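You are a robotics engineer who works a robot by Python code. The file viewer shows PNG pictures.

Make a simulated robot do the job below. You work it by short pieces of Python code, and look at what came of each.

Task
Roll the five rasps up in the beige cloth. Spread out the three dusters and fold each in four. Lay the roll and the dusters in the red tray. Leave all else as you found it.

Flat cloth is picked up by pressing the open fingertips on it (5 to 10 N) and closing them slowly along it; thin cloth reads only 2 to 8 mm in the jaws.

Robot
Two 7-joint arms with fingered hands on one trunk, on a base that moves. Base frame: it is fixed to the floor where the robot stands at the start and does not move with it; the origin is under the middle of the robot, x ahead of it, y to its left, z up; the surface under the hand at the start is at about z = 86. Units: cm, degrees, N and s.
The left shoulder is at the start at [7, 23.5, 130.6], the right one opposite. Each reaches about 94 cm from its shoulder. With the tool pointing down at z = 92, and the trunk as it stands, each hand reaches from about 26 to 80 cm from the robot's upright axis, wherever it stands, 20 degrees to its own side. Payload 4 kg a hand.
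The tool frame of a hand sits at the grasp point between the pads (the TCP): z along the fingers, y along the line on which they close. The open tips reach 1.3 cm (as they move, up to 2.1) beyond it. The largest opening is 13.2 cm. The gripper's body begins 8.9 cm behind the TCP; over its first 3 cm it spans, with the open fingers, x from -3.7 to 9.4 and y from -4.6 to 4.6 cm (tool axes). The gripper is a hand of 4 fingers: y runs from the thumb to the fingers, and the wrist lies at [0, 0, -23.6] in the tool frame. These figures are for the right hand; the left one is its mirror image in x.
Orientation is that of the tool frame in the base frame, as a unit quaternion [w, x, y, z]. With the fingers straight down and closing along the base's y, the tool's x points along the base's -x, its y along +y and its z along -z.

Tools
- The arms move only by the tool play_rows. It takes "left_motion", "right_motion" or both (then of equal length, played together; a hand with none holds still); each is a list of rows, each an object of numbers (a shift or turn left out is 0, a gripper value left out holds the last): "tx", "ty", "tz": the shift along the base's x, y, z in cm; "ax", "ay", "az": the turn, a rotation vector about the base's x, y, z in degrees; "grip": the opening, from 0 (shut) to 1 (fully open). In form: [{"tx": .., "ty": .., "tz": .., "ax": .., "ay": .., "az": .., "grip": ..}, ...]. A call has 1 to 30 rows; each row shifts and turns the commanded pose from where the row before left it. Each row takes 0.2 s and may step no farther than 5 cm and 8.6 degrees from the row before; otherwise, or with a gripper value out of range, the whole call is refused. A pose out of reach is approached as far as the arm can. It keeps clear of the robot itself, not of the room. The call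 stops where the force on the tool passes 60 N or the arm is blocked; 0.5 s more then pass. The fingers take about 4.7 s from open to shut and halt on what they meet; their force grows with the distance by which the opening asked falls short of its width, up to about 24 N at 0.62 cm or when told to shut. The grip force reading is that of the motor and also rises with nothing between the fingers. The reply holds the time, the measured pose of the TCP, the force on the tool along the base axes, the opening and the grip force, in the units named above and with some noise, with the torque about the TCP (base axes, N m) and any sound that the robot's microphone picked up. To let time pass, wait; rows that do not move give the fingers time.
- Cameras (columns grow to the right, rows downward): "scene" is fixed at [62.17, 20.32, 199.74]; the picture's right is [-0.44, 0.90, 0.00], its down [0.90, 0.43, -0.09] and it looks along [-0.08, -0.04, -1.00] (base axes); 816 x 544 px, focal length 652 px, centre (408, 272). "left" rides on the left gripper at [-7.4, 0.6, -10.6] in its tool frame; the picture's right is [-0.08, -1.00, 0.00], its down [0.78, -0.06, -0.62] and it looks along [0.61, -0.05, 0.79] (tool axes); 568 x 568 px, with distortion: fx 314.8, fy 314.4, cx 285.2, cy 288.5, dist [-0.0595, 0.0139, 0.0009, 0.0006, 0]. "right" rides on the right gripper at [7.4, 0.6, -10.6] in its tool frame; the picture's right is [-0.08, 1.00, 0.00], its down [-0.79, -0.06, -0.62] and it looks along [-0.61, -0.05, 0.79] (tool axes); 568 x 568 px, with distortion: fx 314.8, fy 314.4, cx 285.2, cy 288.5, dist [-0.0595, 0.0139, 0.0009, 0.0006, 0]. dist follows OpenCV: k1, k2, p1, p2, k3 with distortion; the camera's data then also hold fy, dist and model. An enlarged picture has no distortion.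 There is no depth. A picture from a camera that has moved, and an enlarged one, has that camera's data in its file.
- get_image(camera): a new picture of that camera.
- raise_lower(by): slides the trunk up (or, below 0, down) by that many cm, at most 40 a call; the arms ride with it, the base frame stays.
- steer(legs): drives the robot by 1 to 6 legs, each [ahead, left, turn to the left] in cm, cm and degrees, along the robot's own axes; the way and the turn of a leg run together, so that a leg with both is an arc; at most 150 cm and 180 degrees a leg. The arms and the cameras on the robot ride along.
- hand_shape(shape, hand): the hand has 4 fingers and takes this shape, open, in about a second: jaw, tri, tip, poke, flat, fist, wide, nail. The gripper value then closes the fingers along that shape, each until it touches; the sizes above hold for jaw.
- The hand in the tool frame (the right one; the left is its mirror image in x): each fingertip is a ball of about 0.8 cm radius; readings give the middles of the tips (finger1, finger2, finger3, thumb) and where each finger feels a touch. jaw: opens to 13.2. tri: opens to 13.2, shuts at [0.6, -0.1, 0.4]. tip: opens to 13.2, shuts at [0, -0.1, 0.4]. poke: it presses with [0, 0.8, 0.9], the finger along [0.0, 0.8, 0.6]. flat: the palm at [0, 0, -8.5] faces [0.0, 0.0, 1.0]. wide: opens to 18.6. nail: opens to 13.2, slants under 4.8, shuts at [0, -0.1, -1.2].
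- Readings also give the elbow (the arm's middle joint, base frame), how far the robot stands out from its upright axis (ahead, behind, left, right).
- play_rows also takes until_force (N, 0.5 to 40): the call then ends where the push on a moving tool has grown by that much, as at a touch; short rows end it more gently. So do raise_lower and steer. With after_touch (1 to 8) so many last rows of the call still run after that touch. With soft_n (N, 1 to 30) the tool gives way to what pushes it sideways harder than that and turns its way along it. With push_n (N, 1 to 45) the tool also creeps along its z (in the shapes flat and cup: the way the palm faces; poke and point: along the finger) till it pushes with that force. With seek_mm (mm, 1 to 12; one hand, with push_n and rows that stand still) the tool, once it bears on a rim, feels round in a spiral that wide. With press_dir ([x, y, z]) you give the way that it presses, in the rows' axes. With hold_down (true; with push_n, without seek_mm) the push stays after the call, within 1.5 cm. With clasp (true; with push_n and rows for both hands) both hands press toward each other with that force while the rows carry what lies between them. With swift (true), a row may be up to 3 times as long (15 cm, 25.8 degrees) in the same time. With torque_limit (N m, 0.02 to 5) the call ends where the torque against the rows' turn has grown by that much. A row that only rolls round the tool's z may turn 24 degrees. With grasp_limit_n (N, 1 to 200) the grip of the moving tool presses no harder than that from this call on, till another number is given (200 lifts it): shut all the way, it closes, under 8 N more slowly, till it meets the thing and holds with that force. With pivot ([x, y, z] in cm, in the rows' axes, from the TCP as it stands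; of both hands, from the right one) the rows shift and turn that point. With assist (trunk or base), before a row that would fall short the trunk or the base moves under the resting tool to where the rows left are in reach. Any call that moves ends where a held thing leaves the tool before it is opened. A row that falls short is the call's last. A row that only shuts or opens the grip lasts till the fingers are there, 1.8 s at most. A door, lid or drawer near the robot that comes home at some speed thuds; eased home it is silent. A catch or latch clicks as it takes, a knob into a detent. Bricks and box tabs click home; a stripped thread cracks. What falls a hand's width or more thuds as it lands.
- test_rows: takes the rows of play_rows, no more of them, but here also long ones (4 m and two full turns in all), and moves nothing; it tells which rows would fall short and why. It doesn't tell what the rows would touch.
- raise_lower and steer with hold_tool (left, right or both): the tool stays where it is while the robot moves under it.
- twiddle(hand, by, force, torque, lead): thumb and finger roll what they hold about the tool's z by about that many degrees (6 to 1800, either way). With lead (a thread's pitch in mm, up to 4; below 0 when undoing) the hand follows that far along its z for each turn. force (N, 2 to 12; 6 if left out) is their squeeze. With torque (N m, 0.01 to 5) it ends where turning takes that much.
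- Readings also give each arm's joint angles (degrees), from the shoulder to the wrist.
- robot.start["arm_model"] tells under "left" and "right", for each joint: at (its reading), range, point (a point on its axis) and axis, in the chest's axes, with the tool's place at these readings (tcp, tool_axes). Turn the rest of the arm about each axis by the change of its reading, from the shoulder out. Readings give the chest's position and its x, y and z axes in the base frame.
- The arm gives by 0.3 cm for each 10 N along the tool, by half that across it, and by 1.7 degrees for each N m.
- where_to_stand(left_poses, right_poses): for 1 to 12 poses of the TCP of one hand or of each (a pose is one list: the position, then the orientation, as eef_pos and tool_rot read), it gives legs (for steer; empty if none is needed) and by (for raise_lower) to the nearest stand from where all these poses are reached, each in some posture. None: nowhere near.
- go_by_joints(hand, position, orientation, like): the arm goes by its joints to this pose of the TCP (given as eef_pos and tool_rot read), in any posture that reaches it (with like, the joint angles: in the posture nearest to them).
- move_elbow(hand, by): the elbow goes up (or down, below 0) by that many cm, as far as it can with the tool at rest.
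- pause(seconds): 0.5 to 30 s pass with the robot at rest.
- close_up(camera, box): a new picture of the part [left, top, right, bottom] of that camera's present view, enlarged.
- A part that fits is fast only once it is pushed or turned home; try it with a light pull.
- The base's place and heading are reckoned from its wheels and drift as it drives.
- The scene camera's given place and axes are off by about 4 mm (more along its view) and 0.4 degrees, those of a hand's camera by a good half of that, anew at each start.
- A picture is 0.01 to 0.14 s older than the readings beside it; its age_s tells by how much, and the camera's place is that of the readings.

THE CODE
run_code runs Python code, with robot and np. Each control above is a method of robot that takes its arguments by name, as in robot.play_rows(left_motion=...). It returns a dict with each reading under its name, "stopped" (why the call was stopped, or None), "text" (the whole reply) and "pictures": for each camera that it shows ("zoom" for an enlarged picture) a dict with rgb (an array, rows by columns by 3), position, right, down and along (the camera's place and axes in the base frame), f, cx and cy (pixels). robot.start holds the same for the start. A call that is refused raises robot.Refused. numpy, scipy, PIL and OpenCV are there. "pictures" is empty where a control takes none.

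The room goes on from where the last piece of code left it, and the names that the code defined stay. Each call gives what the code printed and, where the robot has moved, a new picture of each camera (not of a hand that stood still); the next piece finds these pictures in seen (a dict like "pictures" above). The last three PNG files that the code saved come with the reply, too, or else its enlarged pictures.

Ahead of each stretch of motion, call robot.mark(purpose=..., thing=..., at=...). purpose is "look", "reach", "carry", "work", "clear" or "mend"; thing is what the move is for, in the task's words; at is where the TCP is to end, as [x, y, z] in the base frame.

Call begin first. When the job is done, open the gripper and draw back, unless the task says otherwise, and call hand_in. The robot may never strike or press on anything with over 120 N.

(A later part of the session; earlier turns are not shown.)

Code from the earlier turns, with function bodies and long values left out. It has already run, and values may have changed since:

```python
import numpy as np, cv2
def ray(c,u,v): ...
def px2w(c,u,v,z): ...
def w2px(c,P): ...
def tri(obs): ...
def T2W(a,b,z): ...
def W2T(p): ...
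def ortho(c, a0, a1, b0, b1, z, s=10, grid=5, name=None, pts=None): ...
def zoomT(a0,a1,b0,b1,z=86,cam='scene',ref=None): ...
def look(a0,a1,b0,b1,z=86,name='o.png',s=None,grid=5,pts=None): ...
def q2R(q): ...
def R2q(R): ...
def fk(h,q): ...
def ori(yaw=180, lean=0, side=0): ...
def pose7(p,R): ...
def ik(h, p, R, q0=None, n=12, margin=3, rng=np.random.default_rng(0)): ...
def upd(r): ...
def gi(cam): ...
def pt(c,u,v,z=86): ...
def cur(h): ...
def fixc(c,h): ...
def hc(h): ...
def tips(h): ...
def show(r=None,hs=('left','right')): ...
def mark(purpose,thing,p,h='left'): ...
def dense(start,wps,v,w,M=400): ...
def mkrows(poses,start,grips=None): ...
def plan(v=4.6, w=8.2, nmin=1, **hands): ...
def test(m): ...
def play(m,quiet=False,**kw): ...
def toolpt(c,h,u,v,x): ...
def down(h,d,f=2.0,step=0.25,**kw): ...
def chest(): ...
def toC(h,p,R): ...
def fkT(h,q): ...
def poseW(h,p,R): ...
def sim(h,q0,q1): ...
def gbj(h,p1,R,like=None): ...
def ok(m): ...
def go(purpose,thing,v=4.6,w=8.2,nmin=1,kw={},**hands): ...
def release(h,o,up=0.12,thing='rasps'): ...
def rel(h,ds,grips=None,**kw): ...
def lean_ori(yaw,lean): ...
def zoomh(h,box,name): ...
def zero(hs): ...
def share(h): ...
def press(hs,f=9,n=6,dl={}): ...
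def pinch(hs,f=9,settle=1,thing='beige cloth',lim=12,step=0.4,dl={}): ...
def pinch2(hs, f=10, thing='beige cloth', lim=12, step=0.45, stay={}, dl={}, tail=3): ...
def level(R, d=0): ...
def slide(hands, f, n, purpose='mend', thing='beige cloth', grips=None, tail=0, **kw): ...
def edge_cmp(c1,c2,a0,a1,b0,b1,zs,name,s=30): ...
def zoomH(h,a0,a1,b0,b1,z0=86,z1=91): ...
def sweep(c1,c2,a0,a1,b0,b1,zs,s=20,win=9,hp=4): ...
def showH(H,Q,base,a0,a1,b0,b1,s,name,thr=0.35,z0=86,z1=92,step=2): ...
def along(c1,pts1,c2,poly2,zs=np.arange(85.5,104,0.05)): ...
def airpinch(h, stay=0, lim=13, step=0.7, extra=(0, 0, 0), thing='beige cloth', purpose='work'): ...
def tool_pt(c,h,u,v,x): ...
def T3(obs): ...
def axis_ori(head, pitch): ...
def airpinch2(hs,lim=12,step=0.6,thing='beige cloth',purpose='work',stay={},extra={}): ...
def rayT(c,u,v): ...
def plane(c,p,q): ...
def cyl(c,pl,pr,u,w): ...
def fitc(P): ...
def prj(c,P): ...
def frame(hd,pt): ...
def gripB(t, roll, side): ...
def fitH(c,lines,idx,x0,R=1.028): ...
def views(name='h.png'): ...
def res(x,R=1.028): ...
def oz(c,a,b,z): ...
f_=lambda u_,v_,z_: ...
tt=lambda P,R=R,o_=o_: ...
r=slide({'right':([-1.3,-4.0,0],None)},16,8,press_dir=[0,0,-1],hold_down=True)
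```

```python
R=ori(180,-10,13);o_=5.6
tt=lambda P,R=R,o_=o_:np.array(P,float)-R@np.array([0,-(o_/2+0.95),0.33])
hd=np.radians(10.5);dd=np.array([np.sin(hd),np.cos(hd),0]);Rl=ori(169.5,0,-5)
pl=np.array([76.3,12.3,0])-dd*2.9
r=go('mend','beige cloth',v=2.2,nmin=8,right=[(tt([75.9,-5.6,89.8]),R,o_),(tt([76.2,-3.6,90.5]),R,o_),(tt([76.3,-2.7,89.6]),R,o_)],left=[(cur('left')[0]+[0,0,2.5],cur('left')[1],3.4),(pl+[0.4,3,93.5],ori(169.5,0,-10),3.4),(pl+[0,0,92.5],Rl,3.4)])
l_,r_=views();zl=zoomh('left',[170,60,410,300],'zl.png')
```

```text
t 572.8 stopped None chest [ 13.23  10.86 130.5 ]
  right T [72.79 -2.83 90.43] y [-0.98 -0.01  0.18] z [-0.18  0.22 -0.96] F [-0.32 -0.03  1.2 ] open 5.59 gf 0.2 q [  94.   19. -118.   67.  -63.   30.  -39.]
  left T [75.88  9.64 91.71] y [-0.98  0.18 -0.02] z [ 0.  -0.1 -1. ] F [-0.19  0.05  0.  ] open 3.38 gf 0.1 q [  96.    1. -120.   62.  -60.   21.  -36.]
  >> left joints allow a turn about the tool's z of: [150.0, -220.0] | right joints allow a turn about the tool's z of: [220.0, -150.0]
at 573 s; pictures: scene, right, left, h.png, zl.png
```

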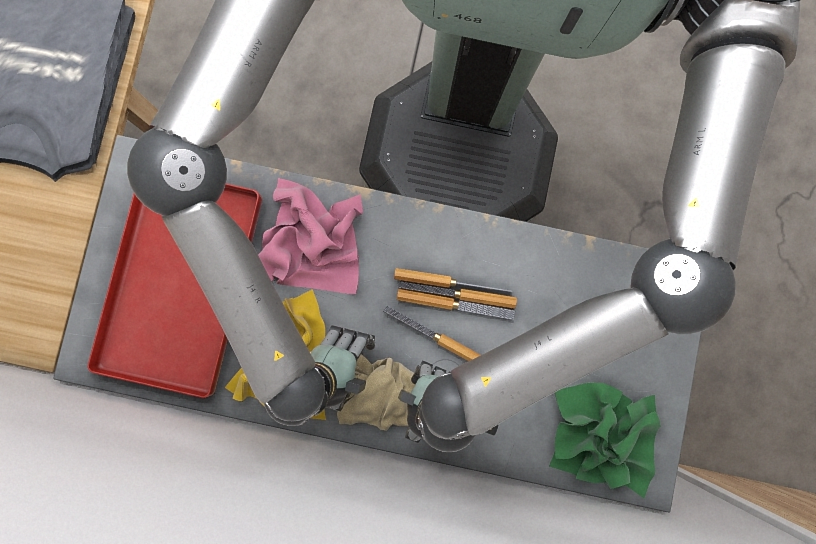

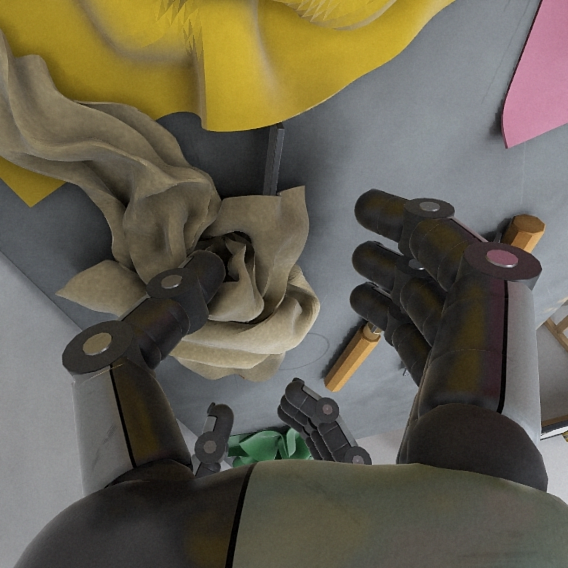

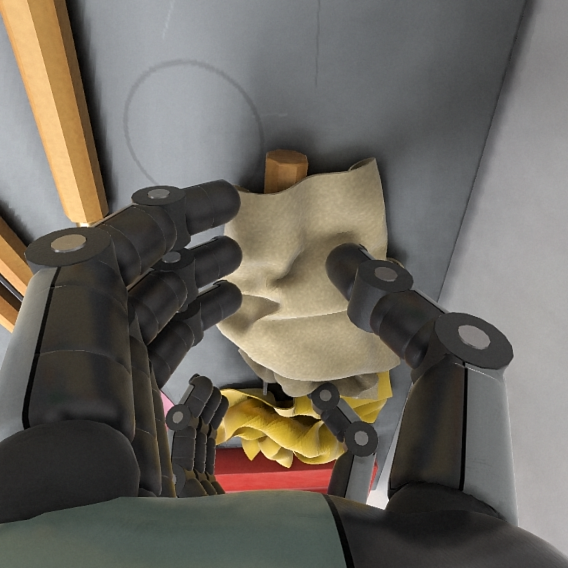

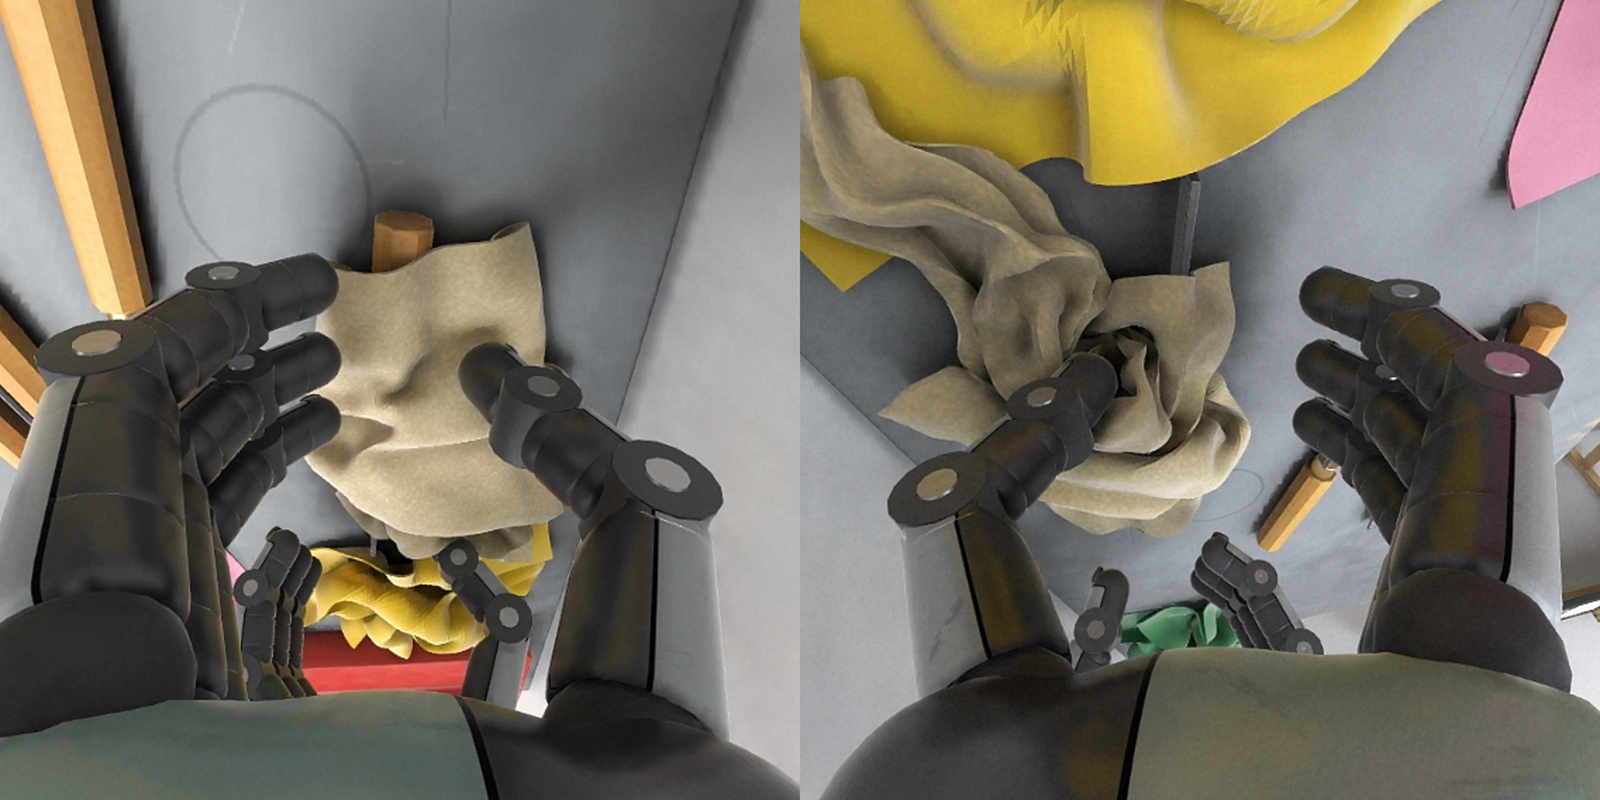

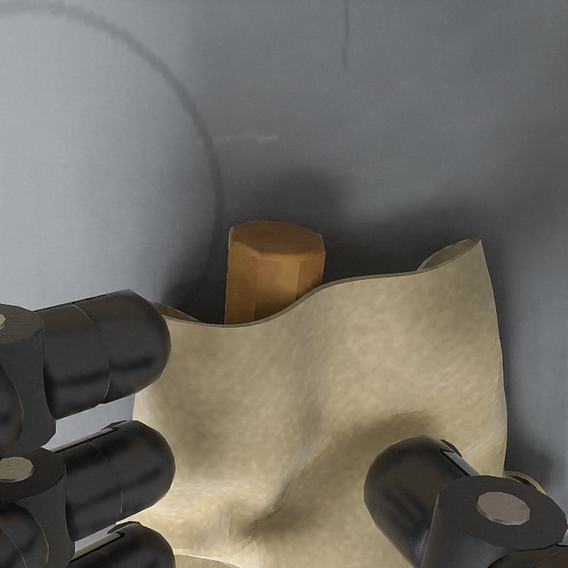

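```python
pb=W2T(px2w(zl,277,240,87.05));print(pb)
pl=np.array([pb[0],pb[1],0])-dd*2.7
r=go('mend','rasp stuck in the cloth',v=1.5,kw=dict(until_force=6),left=[(pl+[0,0,87.75],Rl,3.2)])
r=rel('left',[(0,0,0)]*6,[2.3,0,0,0,0,0],grasp_limit_n=24)
r=down('right',2.9,f=5,step=0.35)
print(np.round(tips('left'),2),np.round(tips('right'),2));l_,r_=views()
```

```text
[76.31 12.47 87.05]
t 574.8 stopped None chest [ 13.23  10.81 130.5 ]
  left T [75.73  9.74 87.72] y [-0.98  0.19 -0.01] z [-0.   -0.08 -1.  ] F [-0.07 -0.29 -0.1 ] open 3.23 gf 0.1 q [  92.   -1. -122.   57.  -59.   20.  -37.]
  >> left joints allow a turn about the tool's z of: [150.0, -230.0]
t 576.6 stopped None chest [ 12.98  10.85 130.51]
  left T [75.76  9.75 88.34] y [-0.98  0.19 -0.01] z [-0.   -0.08 -1.  ] F [-2.99  0.83 12.9 ] open 1.28 gf 5.1 q [  92.   -1. -122.   57.  -59.   21.  -38.]
  >> left_mean force: [-1.2, 0.02, 6.52] | left_touch: [[-2.35, 0.85, 0.9], -, -, [-0.06, -0.34, 0.69]] | right_mean force: [-0.53, -0.36, 1.08] | left joints allow a turn about the tool's z of: [150.0, -230.0]
t 579.1 stopped stopped in row 9 (right hand): the force on the tool changed by as much as was asked; the commanded pose now lies on the row's line, as far along as the tool got chest [ 13.08  10.87 130.5 ]
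  right T [72.77 -2.84 88.23] y [-0.98 -0.02  0.17] z [-0.17  0.23 -0.96] F [-1.65 -0.42  4.7 ] open 5.46 gf 0.1 q [  92.   18. -119.   65.  -61.   29.  -39.]
  >> left_touch: [[-2.32, 0.78, 0.98], -, -, -] | right joints allow a turn about the tool's z of: [220.0, -150.0] | stopped in row 9 (right hand): the force on the tool changed by as much as was asked; the commanded pose now lies on the row's line, as far along as the tool got
[[74.94 12.28 87.72]
 [74.55 10.01 87.93]
 [74.35  7.76 88.11]
 [76.92  9.65 88.25]] [[69.08 -5.03 87.86]
 [69.19 -2.74 88.46]
 [69.17 -0.53 88.92]
 [76.3  -2.68 87.15]]
at 579 s; pictures: scene, right, left, h.png
```

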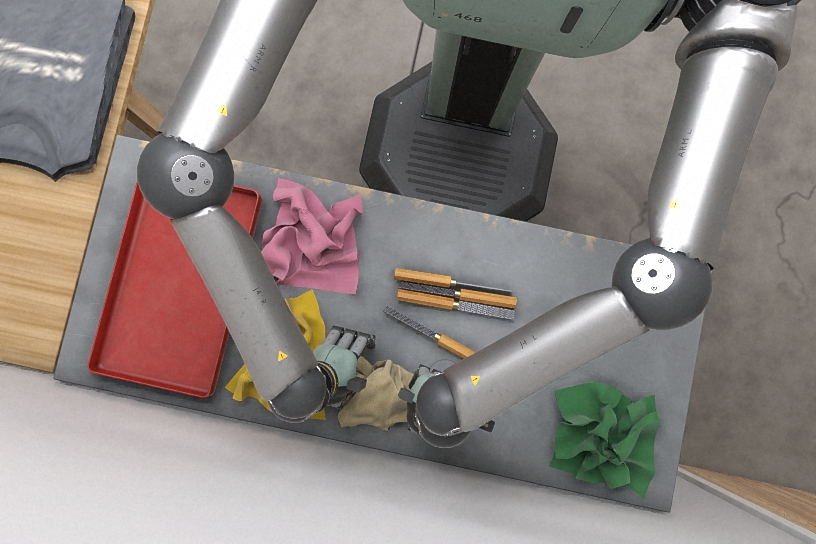

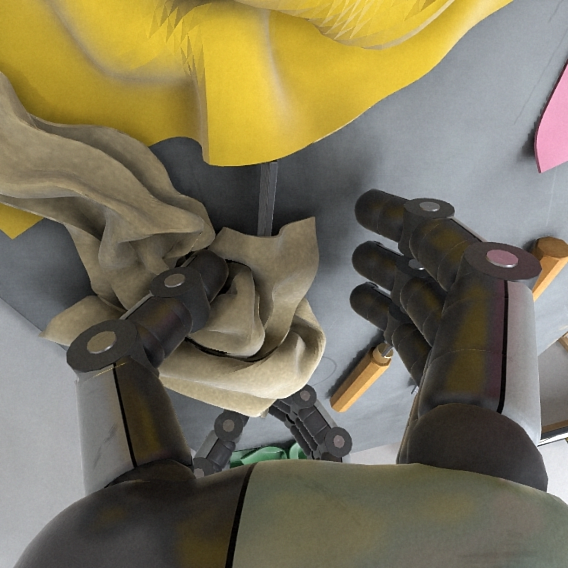

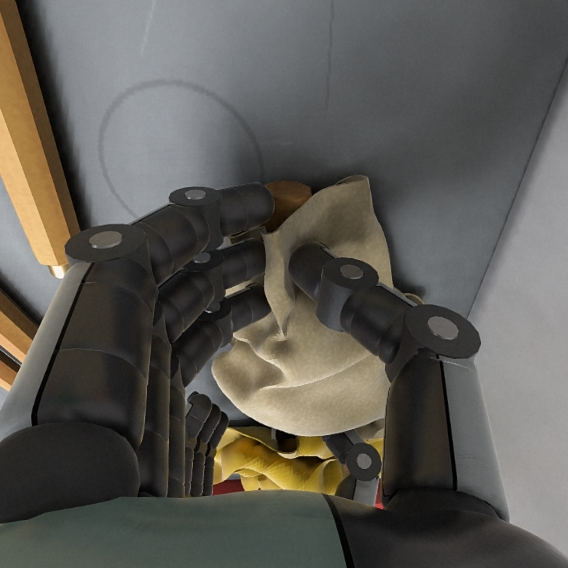

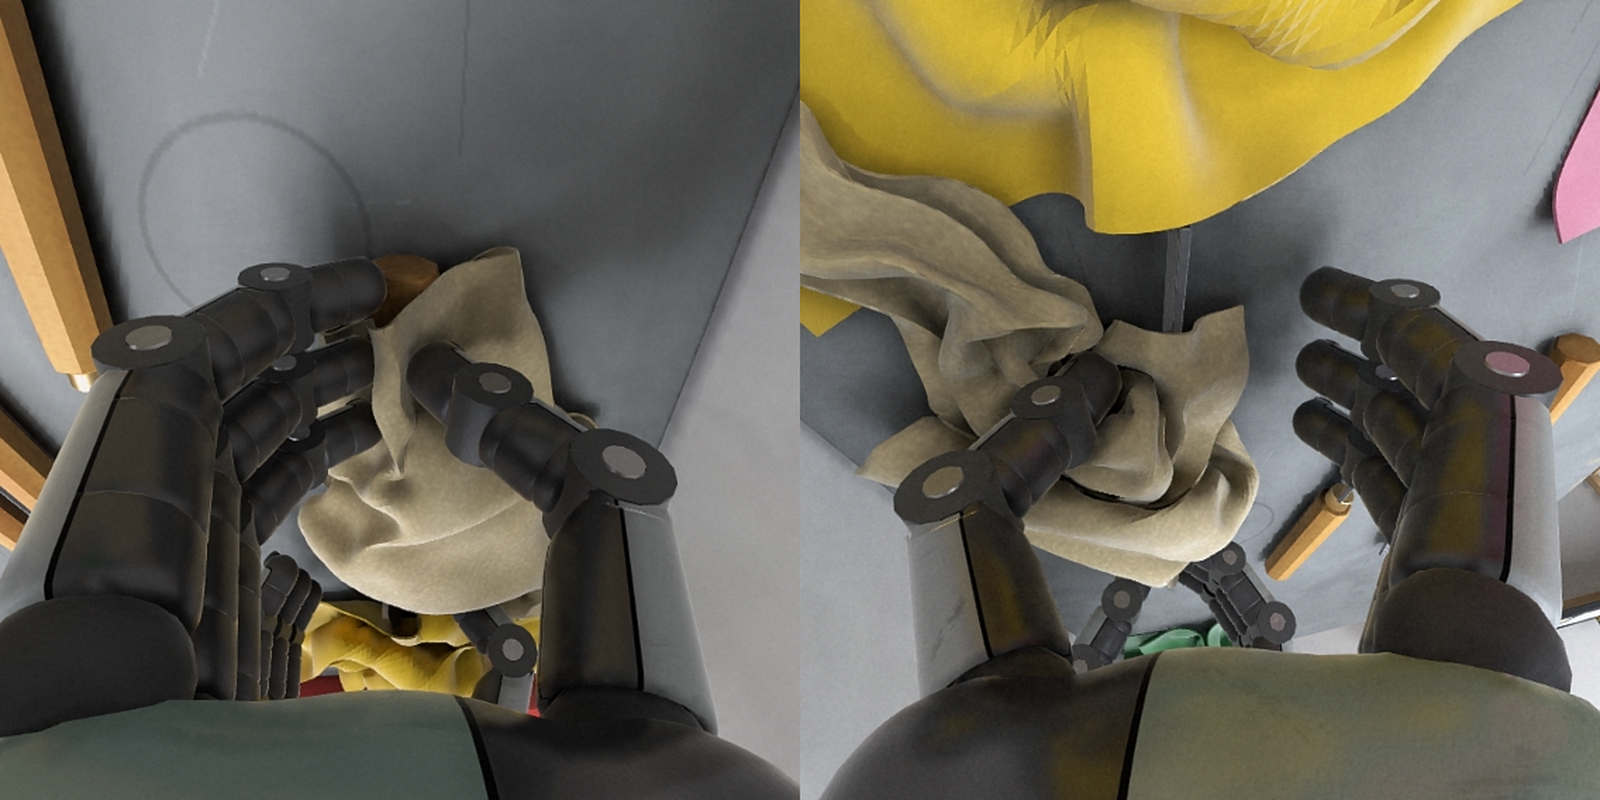

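```python
Rl=ori(169.5,-1,-1)
r=go('mend','rasp stuck in the cloth',v=1.0,nmin=6,left=[(cur('left')[0]+[0,0,0.1],cur('left')[1],3.3),(pl+[0,0,88.2],Rl,3.3)])
r=down('left',1.2,f=4,step=0.2)
print(np.round(tips('left'),2))
zl=zoomh('left',[190,150,390,350],'zl.png');zr=zoomh('right',[110,170,330,390],'zr.png')
```

```text
t 581.3 stopped None chest [ 13.14  10.81 130.5 ]
  left T [75.78  9.69 88.  ] y [-0.98  0.19  0.02] z [-0.02 -0.02 -1.  ] F [-0.19  0.05  0.  ] open 3.25 gf 0.2 q [  92.   -6. -124.   52.  -62.   24.  -38.]
  >> left joints allow a turn about the tool's z of: [150.0, -230.0]
t 583.1 stopped stopped in row 6 (left hand): the force on the tool changed by as much as was asked; the commanded pose now lies on the row's line, as far along as the tool got chest [ 13.16  10.82 130.5 ]
  left T [75.85  9.69 87.27] y [-0.98  0.19  0.02] z [-0.02 -0.02 -1.  ] F [-0.66  0.26  1.6 ] open 3.32 gf 0.1 q [  91.   -6. -125.   50.  -62.   24.  -39.]
  >> left joints allow a turn about the tool's z of: [150.0, -230.0] | stopped in row 6 (left hand): the force on the tool changed by as much as was asked; the commanded pose now lies on the row's line, as far along as the tool got
[[73.85 12.4  86.75]
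 [73.36 10.16 86.84]
 [73.01  7.91 86.84]
 [78.42  9.22 86.94]]
at 583 s; pictures: scene, left, zl.png, zr.png
```

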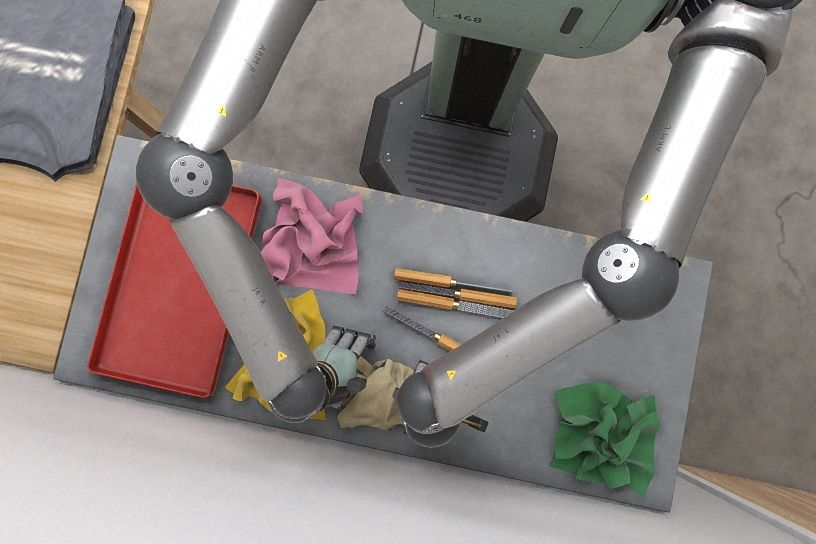

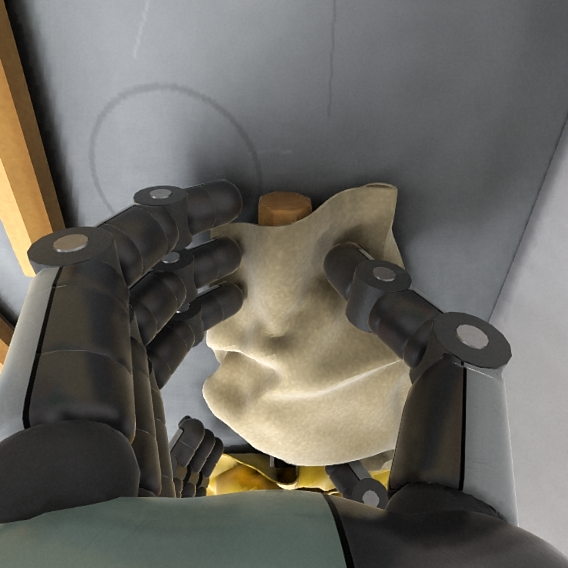

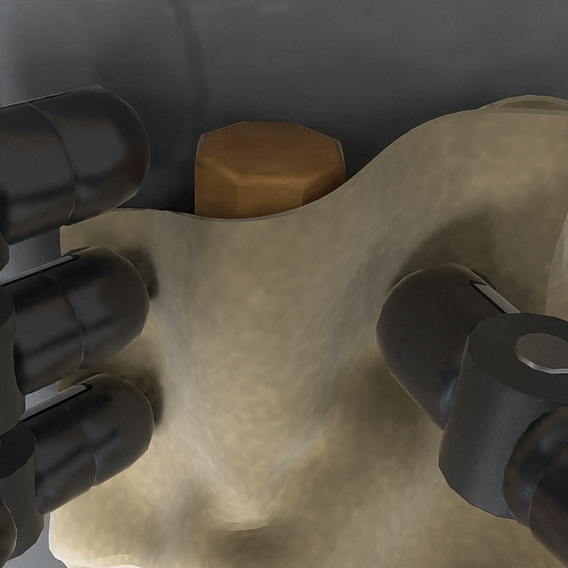

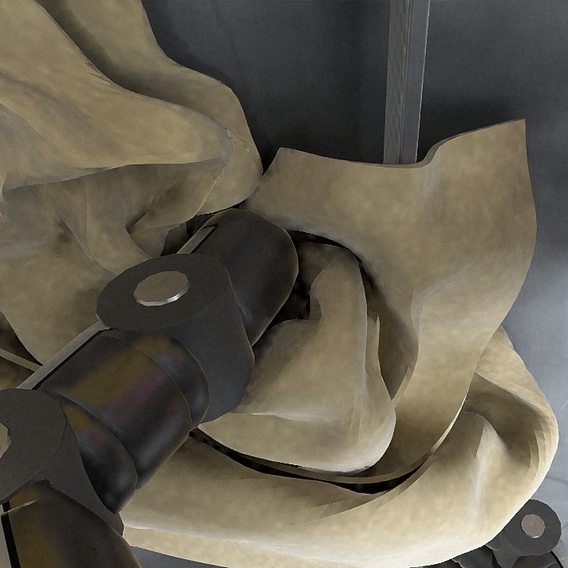

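```python
mark('mend','rasp stuck in the cloth',cur('left')[0],'left')
r=rel('left',[(0,0,0)]*7,[2.6,2.0,0,0,0,0,0],grasp_limit_n=24,push_n=4);print(r['left_fingertips'])
mark('mend','beige cloth',cur('right')[0],'right')
r=upd(robot.play_rows(right_motion=[{'tz':0}]*7,push_n=24,press_dir=[0,0,-1],hold_down=True));show(r)
print(np.round(tips('left'),2),np.round(tips('right'),2));l_,r_=views()
```

```text
t 585.4 stopped None chest [ 13.15  10.82 130.5 ]
  left T [75.84  9.7  87.2 ] y [-0.98  0.19  0.02] z [-0.02 -0.02 -1.  ] F [-1.2   1.01  4.2 ] open 2.19 gf 24.0 q [  91.   -6. -125.   50.  -62.   24.  -39.]
  >> left_mean force: [-1.22, 0.65, 4.2] | left_touch: [[-2.3, 1.27, 0.35], -, -, [-0.03, -0.74, 0.3]] | right_mean force: [-0.26, -0.78, 1.7] | left joints allow a turn about the tool's z of: [150.0, -240.0]
[[-2.22, 1.79, 0.48], [0.0, 1.83, 0.51], [2.34, 1.9, 0.56], [-0.02, -1.76, 0.2]]
t 587.3 stopped None chest [ 12.79  10.85 130.51]
  left T [75.76  9.73 87.21] y [-0.98  0.18  0.01] z [-0.02 -0.02 -1.  ] F [0.68 0.25 2.8 ] open 2.16 gf 24.1 q [  91.   -7. -125.   49.  -62.   24.  -39.]
  right T [73.12 -2.76 88.01] y [-0.99 -0.01  0.14] z [-0.14  0.23 -0.96] F [-3.16 -2.84 27.1 ] open 5.36 gf 0.1 q [  91.   19. -118.   66.  -60.   27.  -39.]
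  >> left_mean force: [0.31, 0.44, 2.83] | left_touch: [[-2.34, 1.06, 0.47], -, -, [0.06, -0.76, 0.23]] | right_mean force: [-0.33, -2.17, 19.57] | right_still pressing with: 24 | right_touch: [-, -, -, [0.59, -3.8, 1.35]] | right joints allow a turn about the tool's z of: [230.0, -150.0]
[[74.53 12.26 86.74]
 [73.96 10.06 86.72]
 [73.57  7.82 86.79]
 [77.49  9.42 86.99]] [[69.43 -4.93 87.5 ]
 [69.53 -2.64 88.12]
 [69.51 -0.43 88.59]
 [76.44 -2.66 87.3 ]]
at 587 s; pictures: scene, right, left, h.png
```

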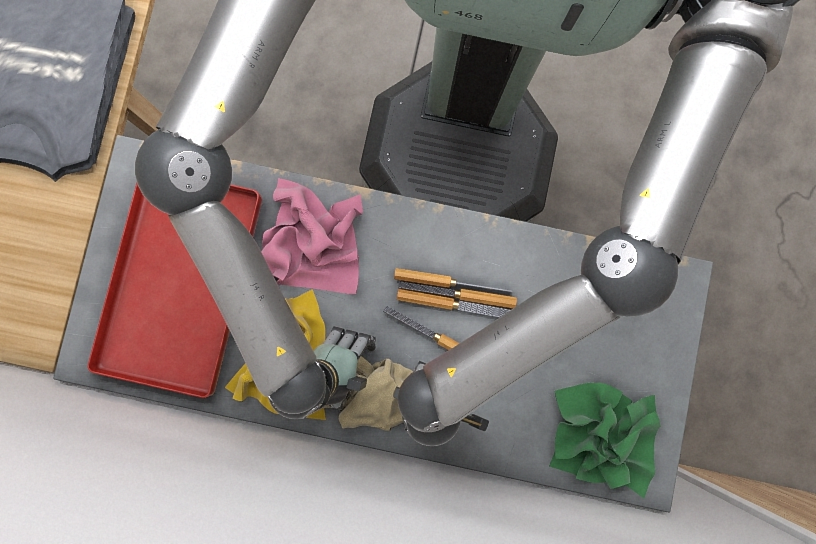

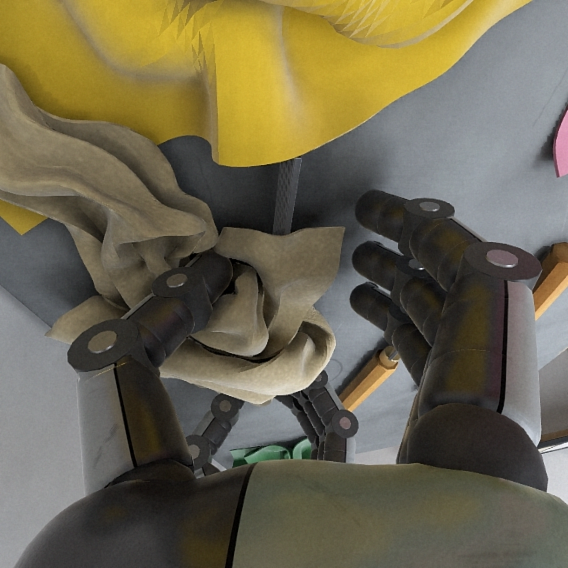

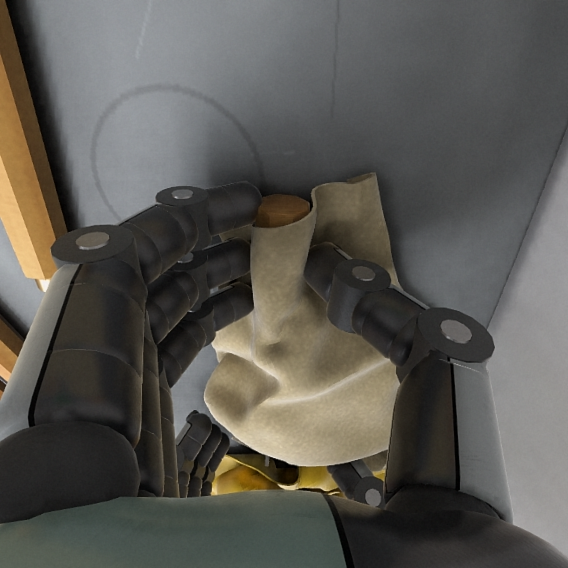

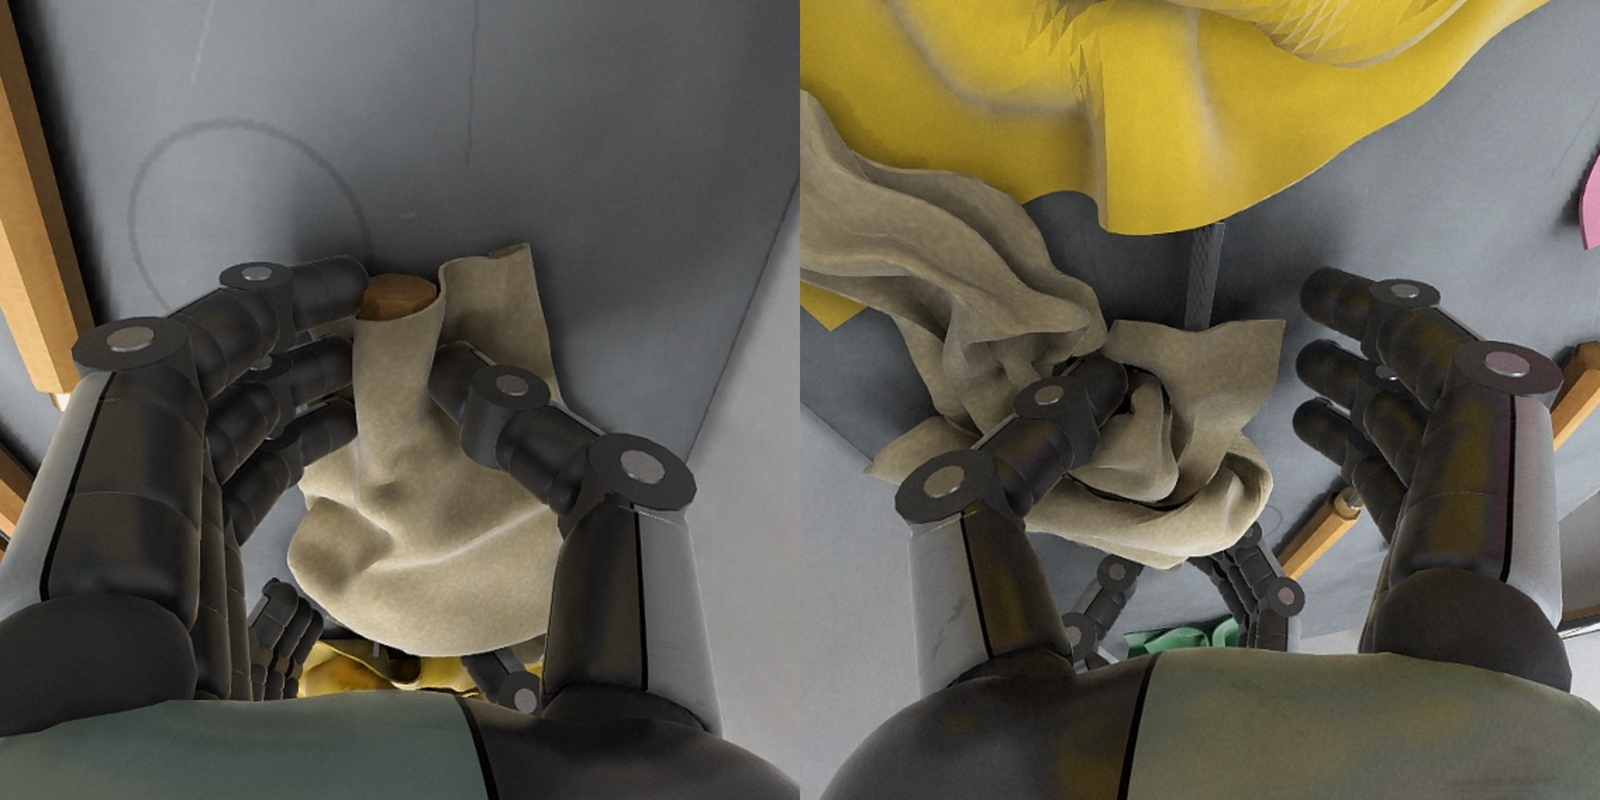

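```python
c,o=look(42,87,-30,55,name='o.png')
l_,r_=views()
show()
print(tips('left'),tips('right'))
```

```text
t 587.3 stopped None chest [ 12.79  10.85 130.51]
  left T [75.76  9.73 87.21] y [-0.98  0.18  0.01] z [-0.02 -0.02 -1.  ] F [0.68 0.25 2.8 ] open 2.16 gf 24.1 q [  91.   -7. -125.   49.  -62.   24.  -39.]
  right T [73.12 -2.76 88.01] y [-0.99 -0.01  0.14] z [-0.14  0.23 -0.96] F [-3.16 -2.84 27.1 ] open 5.36 gf 0.1 q [  91.   19. -118.   66.  -60.   27.  -39.]
  >> left_mean force: [0.31, 0.44, 2.83] | left_touch: [[-2.34, 1.06, 0.47], -, -, [0.06, -0.76, 0.23]] | right_mean force: [-0.33, -2.17, 19.57] | right_still pressing with: 24 | right_touch: [-, -, -, [0.59, -3.8, 1.35]] | right joints allow a turn about the tool's z of: [230.0, -150.0]
[[74.53 12.26 86.74]
 [73.96 10.06 86.72]
 [73.57  7.82 86.79]
 [77.49  9.42 86.99]] [[69.43 -4.93 87.5 ]
 [69.53 -2.64 88.12]
 [69.51 -0.43 88.59]
 [76.44 -2.66 87.3 ]]
at 587 s; pictures: o.png, h.png
```

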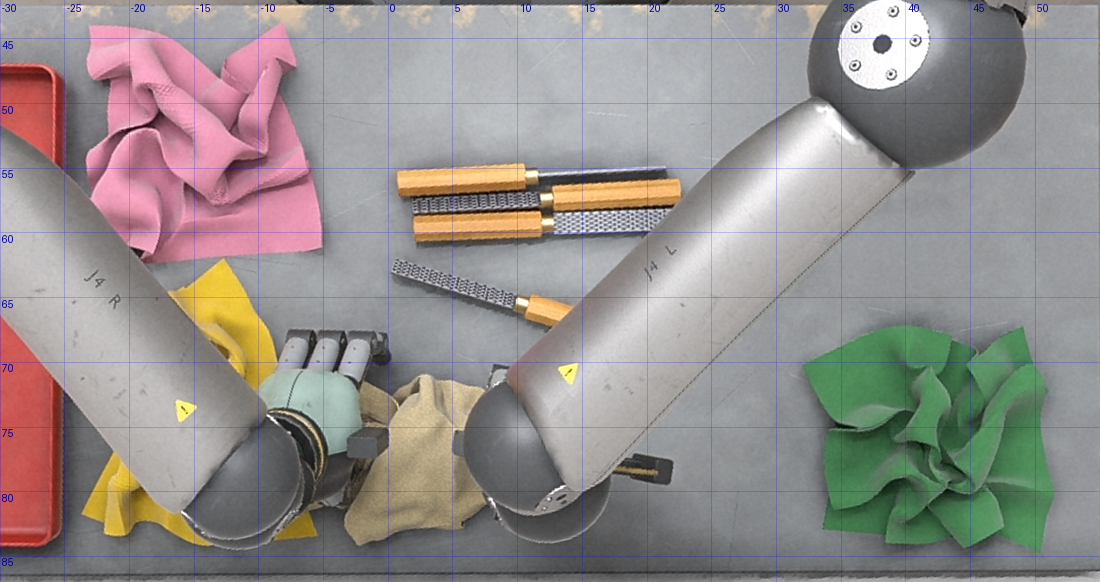

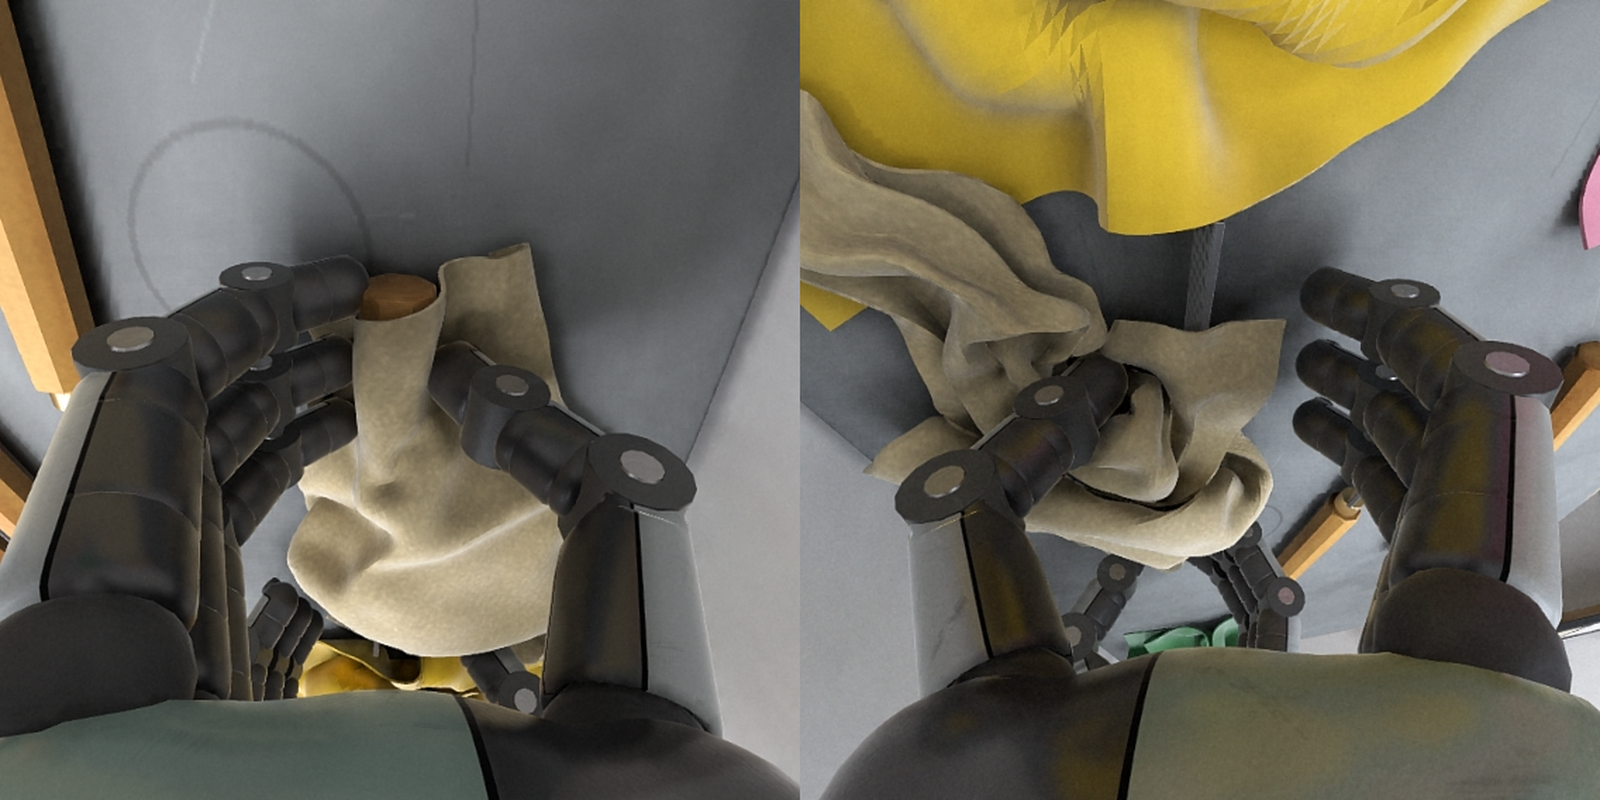

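```python
mark('mend','rasp',[76.6,14.7,87.6],'left')
d=np.array([0.17,0.985,0])
r=rel('left',[(0,0,0.2)]+[tuple(d*0.5+[0,0,0.04])]*10,until_force=16)
show()
l_,r_=views()
```

```text
t 590.6 stopped None chest [ 12.8   10.84 130.5 ]
  left T [76.7  14.67 87.64] y [-0.98  0.19  0.01] z [-0.02 -0.02 -1.  ] F [-0.18 -1.6  -0.5 ] open 2.14 gf 23.4 q [  92.    0. -125.   54.  -61.   23.  -42.]
  >> left_touch: [[-2.33, 1.1, 0.4], -, -, [0.01, -0.78, 0.24]] | right_still pressing with: 24 | right_touch: [-, -, -, [0.63, -4.03, 1.4]] | left joints allow a turn about the tool's z of: [150.0, -230.0]
t 590.6 stopped None chest [ 12.8   10.84 130.5 ]
  left T [76.7  14.67 87.64] y [-0.98  0.19  0.01] z [-0.02 -0.02 -1.  ] F [-0.18 -1.6  -0.5 ] open 2.14 gf 23.4 q [  92.    0. -125.   54.  -61.   23.  -42.]
  right T [72.93 -2.75 88.04] y [-0.99 -0.01  0.15] z [-0.15  0.23 -0.96] F [-6.43 -2.77 25.2 ] open 5.58 gf 0.1 q [  91.   19. -118.   66.  -60.   27.  -39.]
  >> left_touch: [[-2.33, 1.1, 0.4], -, -, [0.01, -0.78, 0.24]] | right_still pressing with: 24 | right_touch: [-, -, -, [0.63, -4.03, 1.4]] | left joints allow a turn about the tool's z of: [150.0, -230.0]
at 591 s; pictures: scene, left, h.png
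```

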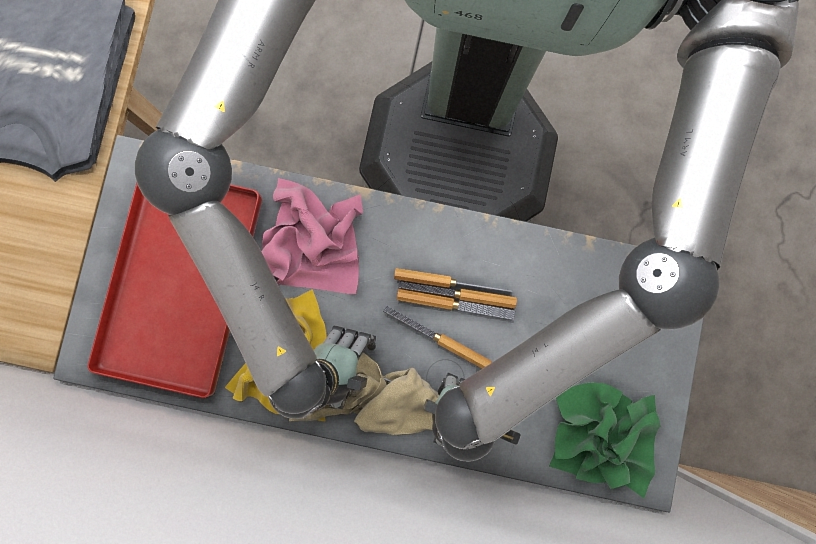

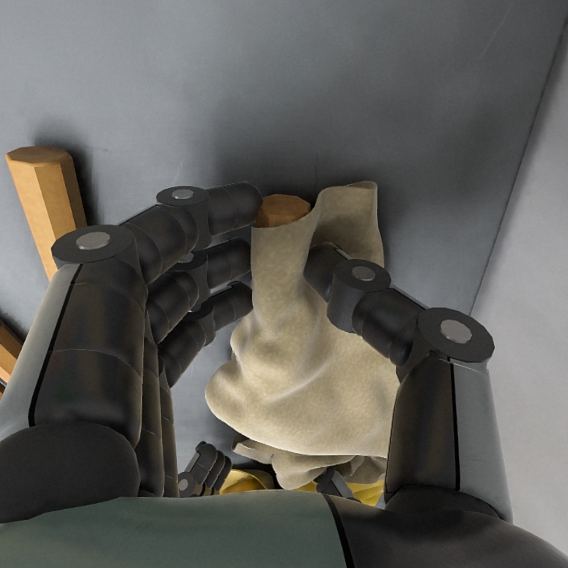

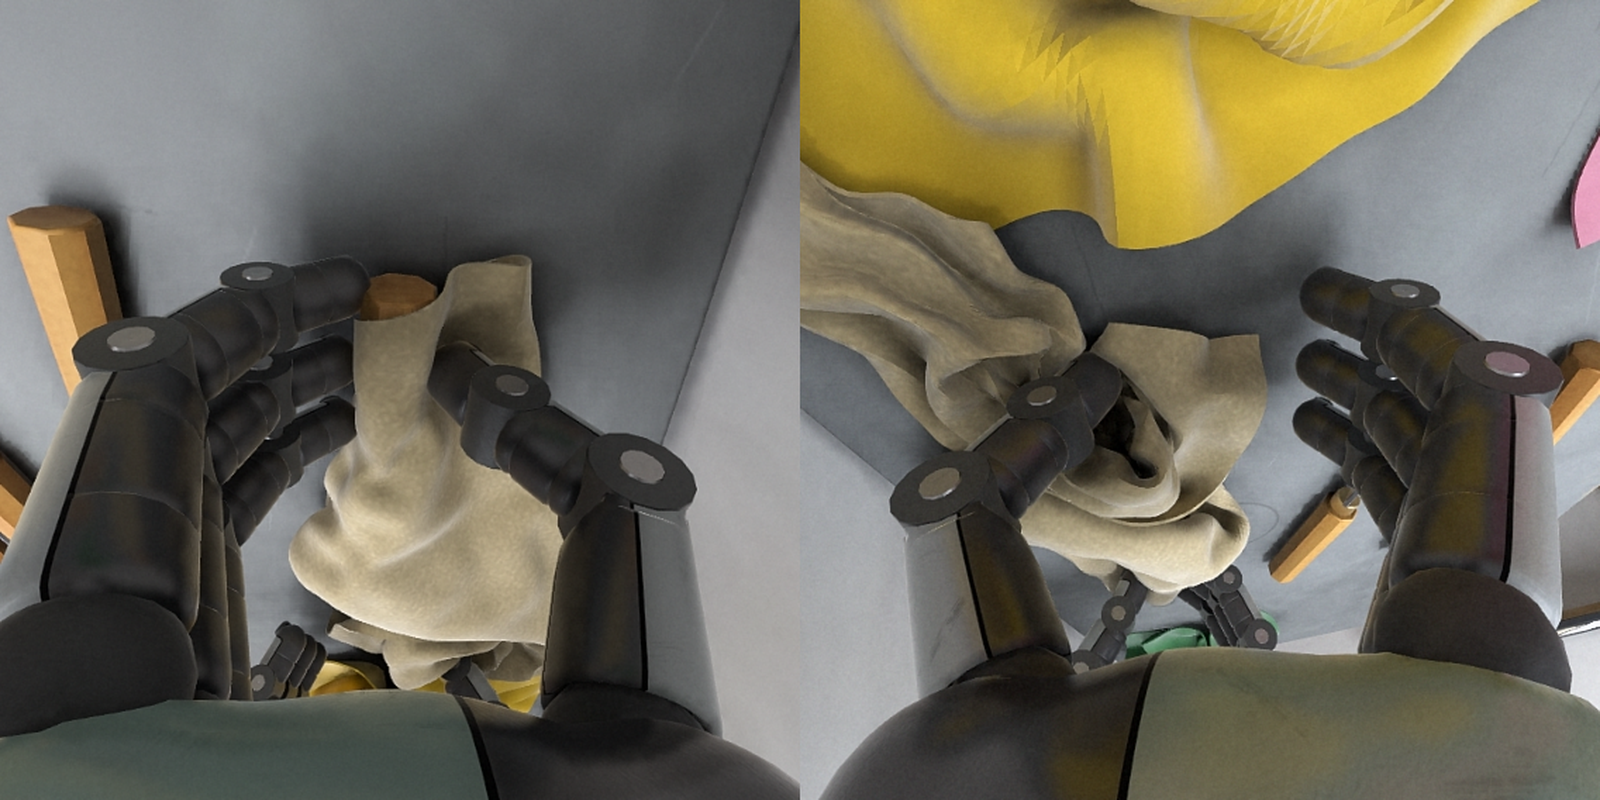

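```python
mark('mend','rasp',[77.2,19.7,87.9],'left')
d=np.array([0.10,0.995,0])
r=rel('left',[tuple(d*0.5+[0,0,0.03])]*10,until_force=16)
show(hs=['right'])
c,o=look(62,87,-15,35,name='o.png')
l_,r_=views()
```

```text
t 593.1 stopped None chest [ 12.83  10.92 130.5 ]
  left T [77.18 19.75 88.02] y [-0.98  0.19  0.01] z [-0.02 -0.02 -1.  ] F [-0.63 -0.05 -0.8 ] open 2.07 gf 24.1 q [  94.    7. -126.   59.  -60.   22.  -44.]
  >> left_touch: [[-2.29, 1.09, 0.39], -, -, [0.03, -0.89, 0.12]] | right_still pressing with: 24 | right_touch: [-, -, -, [0.63, -3.98, 1.31]] | left joints allow a turn about the tool's z of: [140.0, -230.0]
t 593.1 stopped None chest [ 12.83  10.92 130.5 ]
  right T [72.95 -2.71 88.01] y [-0.99 -0.01  0.15] z [-0.15  0.23 -0.96] F [-5.63 -2.44 23.8 ] open 5.59 gf 0.2 q [  91.   19. -118.   66.  -60.   27.  -39.]
  >> left_touch: [[-2.29, 1.09, 0.39], -, -, [0.03, -0.89, 0.12]] | right_still pressing with: 24 | right_touch: [-, -, -, [0.63, -3.98, 1.31]] | left joints allow a turn about the tool's z of: [140.0, -230.0]
at 593 s; pictures: scene, left, o.png, h.png
```

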